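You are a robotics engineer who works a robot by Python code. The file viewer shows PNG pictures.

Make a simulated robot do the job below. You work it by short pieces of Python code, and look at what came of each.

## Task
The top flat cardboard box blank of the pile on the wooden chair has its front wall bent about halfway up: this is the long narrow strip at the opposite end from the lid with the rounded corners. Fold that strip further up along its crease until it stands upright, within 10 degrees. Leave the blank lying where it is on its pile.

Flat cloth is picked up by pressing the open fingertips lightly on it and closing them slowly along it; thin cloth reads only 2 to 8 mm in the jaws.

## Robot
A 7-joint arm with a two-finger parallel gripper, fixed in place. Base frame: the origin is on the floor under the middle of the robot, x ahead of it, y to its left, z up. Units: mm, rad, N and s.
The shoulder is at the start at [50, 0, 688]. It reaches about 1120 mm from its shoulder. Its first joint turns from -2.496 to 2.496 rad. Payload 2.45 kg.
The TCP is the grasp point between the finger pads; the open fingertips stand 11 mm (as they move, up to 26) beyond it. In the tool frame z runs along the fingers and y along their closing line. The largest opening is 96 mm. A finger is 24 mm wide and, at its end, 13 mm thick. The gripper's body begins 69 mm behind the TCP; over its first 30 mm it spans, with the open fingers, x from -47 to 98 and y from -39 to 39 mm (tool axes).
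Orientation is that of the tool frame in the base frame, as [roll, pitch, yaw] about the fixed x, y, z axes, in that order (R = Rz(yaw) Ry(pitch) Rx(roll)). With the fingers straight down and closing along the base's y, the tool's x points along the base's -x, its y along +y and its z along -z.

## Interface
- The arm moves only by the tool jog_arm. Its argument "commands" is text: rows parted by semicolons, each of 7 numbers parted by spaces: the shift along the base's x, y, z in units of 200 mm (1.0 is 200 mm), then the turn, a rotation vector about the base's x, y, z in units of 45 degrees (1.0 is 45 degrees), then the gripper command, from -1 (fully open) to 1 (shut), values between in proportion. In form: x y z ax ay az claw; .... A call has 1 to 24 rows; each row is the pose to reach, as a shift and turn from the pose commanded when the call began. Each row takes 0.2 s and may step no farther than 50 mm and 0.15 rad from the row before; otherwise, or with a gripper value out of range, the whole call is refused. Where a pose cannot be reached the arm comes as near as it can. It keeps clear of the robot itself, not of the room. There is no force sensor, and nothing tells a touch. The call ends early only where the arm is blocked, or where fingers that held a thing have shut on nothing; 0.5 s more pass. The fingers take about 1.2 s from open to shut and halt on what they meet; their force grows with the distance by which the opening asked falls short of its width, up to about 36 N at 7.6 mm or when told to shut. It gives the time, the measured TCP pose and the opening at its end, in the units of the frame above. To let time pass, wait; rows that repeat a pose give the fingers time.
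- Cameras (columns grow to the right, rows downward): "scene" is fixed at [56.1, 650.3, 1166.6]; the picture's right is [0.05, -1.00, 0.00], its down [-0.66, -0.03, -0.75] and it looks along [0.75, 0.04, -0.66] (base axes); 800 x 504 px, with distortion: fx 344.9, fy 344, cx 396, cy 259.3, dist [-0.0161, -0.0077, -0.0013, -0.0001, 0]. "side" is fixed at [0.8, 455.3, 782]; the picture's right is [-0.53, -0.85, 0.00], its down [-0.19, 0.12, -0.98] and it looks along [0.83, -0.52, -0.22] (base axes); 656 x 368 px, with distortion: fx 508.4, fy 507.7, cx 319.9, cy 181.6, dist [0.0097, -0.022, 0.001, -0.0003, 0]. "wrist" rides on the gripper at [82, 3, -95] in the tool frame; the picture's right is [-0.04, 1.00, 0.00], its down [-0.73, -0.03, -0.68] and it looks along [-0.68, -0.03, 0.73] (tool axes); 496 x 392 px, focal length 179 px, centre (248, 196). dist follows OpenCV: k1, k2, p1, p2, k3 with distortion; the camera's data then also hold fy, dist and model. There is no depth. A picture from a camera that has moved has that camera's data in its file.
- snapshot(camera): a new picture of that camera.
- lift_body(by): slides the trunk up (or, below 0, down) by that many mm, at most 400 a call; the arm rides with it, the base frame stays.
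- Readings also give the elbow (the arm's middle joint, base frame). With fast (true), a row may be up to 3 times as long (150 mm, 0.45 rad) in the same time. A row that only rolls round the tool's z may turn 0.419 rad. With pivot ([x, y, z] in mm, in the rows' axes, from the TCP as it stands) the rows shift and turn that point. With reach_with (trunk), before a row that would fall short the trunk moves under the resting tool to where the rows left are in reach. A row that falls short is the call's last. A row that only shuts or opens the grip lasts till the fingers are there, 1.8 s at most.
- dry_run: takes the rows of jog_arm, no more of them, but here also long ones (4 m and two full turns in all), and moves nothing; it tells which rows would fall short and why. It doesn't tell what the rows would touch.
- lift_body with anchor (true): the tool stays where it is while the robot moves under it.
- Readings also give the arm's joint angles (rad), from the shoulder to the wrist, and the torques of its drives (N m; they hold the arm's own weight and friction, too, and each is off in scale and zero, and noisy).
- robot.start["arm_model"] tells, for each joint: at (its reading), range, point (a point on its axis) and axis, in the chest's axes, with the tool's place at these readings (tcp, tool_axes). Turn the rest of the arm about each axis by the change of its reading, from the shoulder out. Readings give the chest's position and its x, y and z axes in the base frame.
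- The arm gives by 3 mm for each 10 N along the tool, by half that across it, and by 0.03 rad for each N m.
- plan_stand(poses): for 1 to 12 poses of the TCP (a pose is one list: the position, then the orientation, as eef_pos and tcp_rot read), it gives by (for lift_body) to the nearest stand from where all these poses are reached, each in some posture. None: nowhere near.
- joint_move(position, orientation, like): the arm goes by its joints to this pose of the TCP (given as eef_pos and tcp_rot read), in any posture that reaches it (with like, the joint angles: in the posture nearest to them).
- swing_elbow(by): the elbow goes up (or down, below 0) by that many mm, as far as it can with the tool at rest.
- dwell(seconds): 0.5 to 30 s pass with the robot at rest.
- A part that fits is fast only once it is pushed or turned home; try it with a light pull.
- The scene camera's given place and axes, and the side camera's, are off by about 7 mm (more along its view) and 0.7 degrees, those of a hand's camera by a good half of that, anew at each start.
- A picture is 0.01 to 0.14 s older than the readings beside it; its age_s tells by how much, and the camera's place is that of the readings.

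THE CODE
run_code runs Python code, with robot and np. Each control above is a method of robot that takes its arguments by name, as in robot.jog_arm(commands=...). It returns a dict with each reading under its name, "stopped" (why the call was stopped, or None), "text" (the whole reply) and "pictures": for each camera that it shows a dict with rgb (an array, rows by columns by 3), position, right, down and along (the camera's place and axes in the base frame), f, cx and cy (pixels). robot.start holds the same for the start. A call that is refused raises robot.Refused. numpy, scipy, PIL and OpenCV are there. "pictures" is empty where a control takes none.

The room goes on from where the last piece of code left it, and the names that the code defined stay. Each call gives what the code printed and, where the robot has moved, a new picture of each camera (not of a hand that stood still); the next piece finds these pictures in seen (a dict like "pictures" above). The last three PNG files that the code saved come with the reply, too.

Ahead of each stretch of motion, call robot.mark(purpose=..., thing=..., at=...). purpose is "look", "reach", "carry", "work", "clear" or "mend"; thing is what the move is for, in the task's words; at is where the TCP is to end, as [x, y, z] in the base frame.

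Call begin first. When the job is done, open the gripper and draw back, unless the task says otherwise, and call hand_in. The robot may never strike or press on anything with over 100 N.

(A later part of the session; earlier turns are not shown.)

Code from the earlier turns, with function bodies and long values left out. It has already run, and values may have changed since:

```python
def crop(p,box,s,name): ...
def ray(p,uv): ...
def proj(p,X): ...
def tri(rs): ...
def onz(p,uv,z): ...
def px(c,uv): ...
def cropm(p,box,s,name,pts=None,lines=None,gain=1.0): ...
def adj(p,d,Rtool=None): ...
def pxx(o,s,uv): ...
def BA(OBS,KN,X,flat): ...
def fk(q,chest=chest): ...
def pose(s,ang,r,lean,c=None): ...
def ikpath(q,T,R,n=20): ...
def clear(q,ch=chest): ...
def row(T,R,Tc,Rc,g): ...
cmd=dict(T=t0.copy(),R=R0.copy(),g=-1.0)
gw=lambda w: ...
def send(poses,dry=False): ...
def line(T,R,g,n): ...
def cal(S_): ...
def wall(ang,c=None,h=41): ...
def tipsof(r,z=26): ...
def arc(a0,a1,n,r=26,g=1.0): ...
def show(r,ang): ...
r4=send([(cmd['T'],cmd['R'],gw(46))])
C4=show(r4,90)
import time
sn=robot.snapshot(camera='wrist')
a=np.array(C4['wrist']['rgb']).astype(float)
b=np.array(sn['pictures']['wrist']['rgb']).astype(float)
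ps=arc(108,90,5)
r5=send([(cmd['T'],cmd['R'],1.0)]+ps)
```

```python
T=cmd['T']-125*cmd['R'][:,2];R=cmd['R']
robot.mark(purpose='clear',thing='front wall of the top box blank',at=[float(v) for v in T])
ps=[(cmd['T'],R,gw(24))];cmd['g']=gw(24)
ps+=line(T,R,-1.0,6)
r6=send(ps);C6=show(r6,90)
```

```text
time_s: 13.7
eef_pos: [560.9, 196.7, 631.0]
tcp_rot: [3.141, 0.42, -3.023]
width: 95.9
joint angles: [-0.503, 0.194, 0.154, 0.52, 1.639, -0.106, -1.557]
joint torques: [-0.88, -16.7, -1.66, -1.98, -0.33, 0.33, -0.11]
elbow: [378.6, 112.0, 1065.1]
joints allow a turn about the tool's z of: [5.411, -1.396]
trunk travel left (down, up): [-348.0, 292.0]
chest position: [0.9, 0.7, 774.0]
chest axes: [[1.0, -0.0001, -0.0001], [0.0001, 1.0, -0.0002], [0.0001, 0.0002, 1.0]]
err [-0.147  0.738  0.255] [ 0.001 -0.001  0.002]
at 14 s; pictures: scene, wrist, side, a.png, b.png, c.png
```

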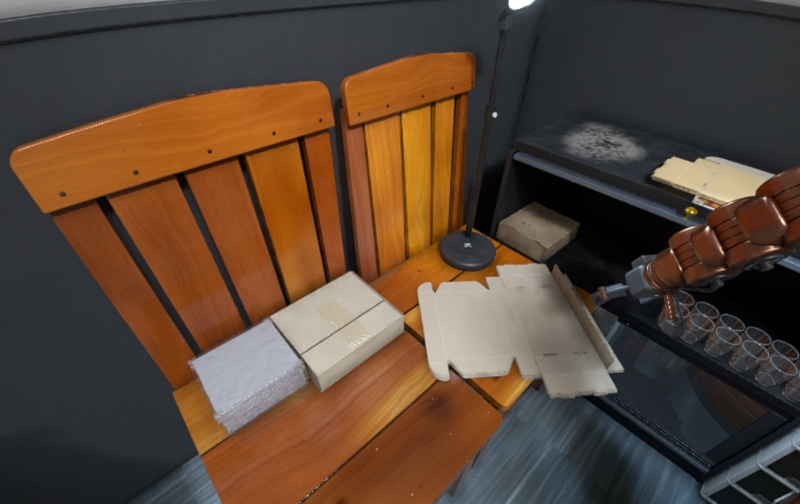

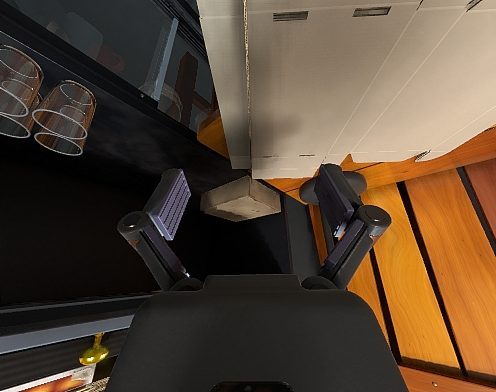

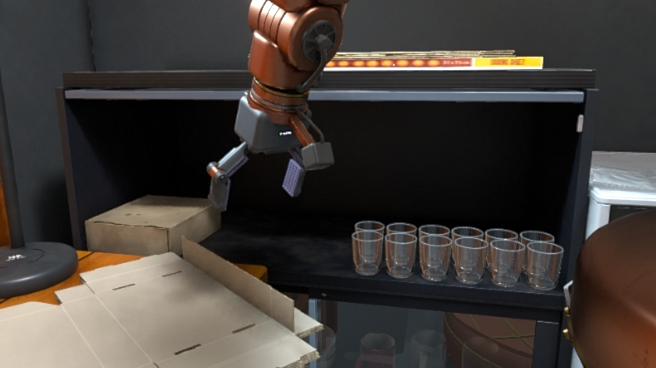

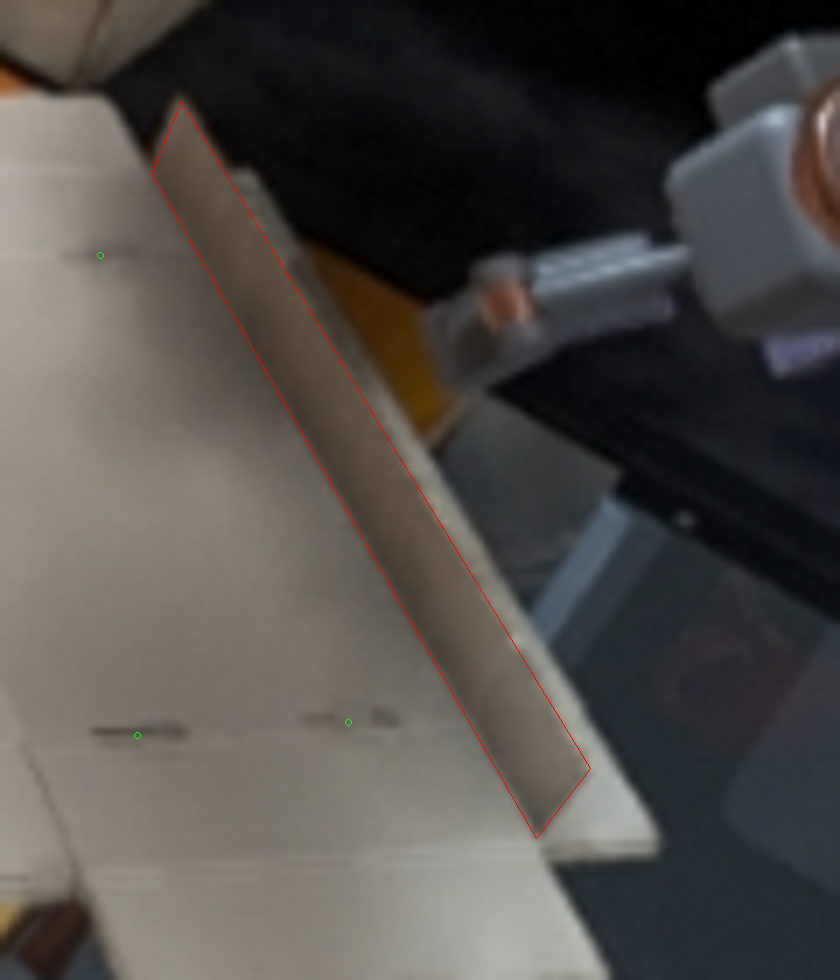

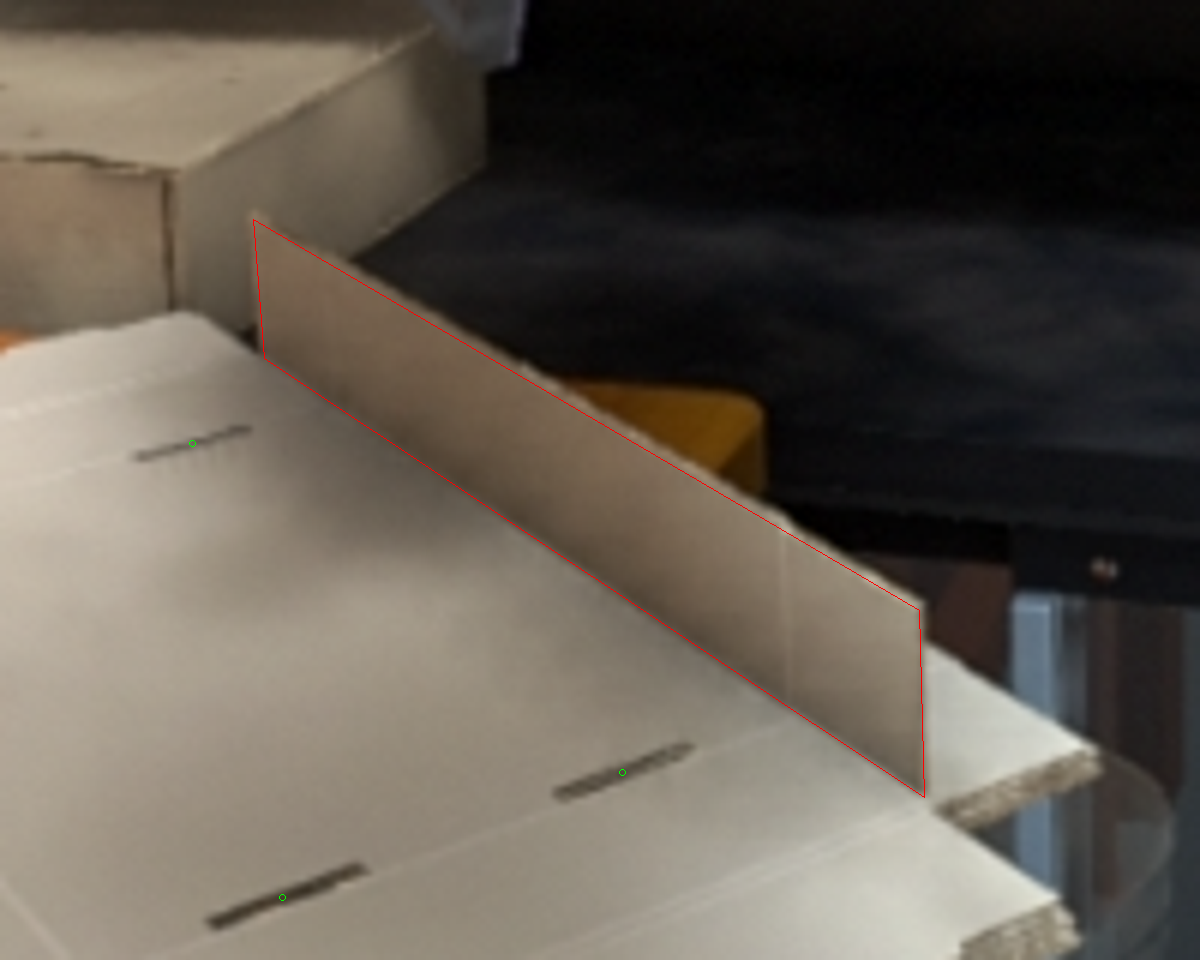

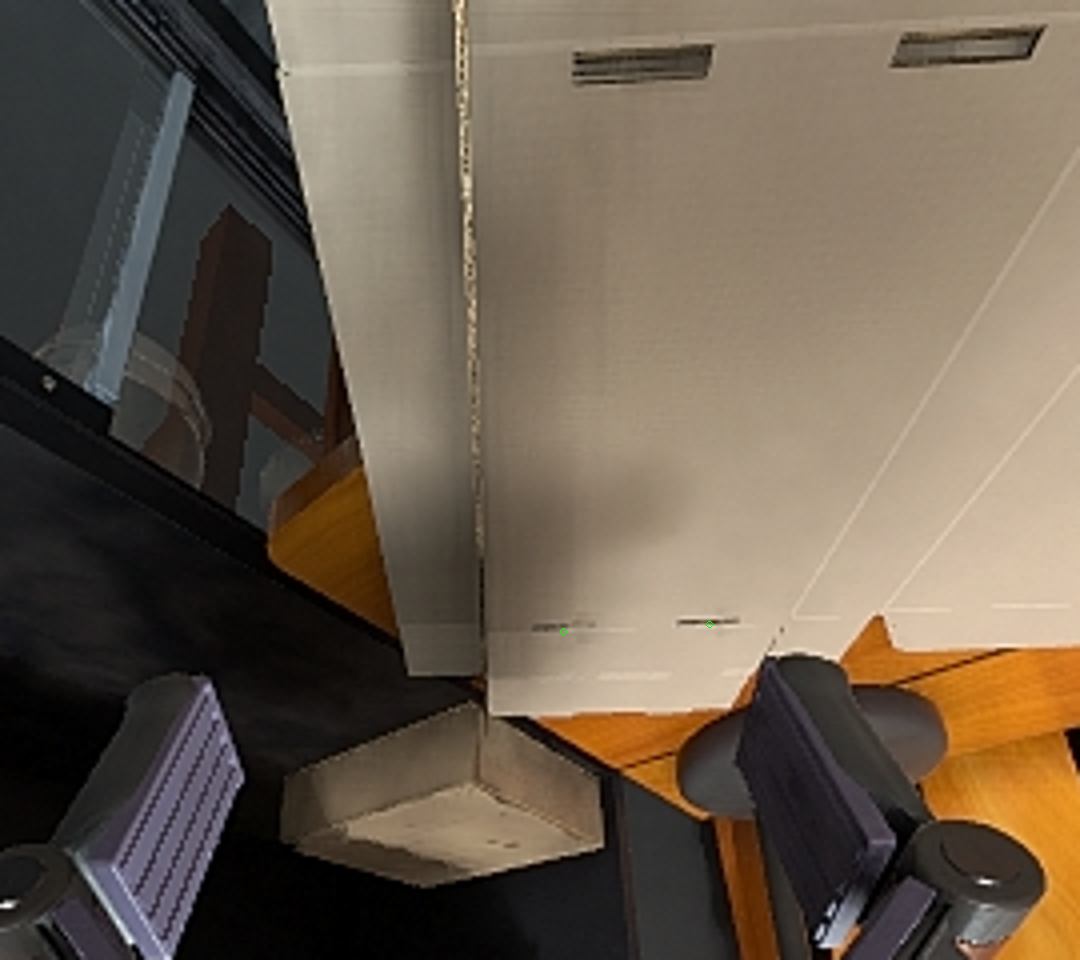

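Request:
hand_in()

```text
Handed in.
```

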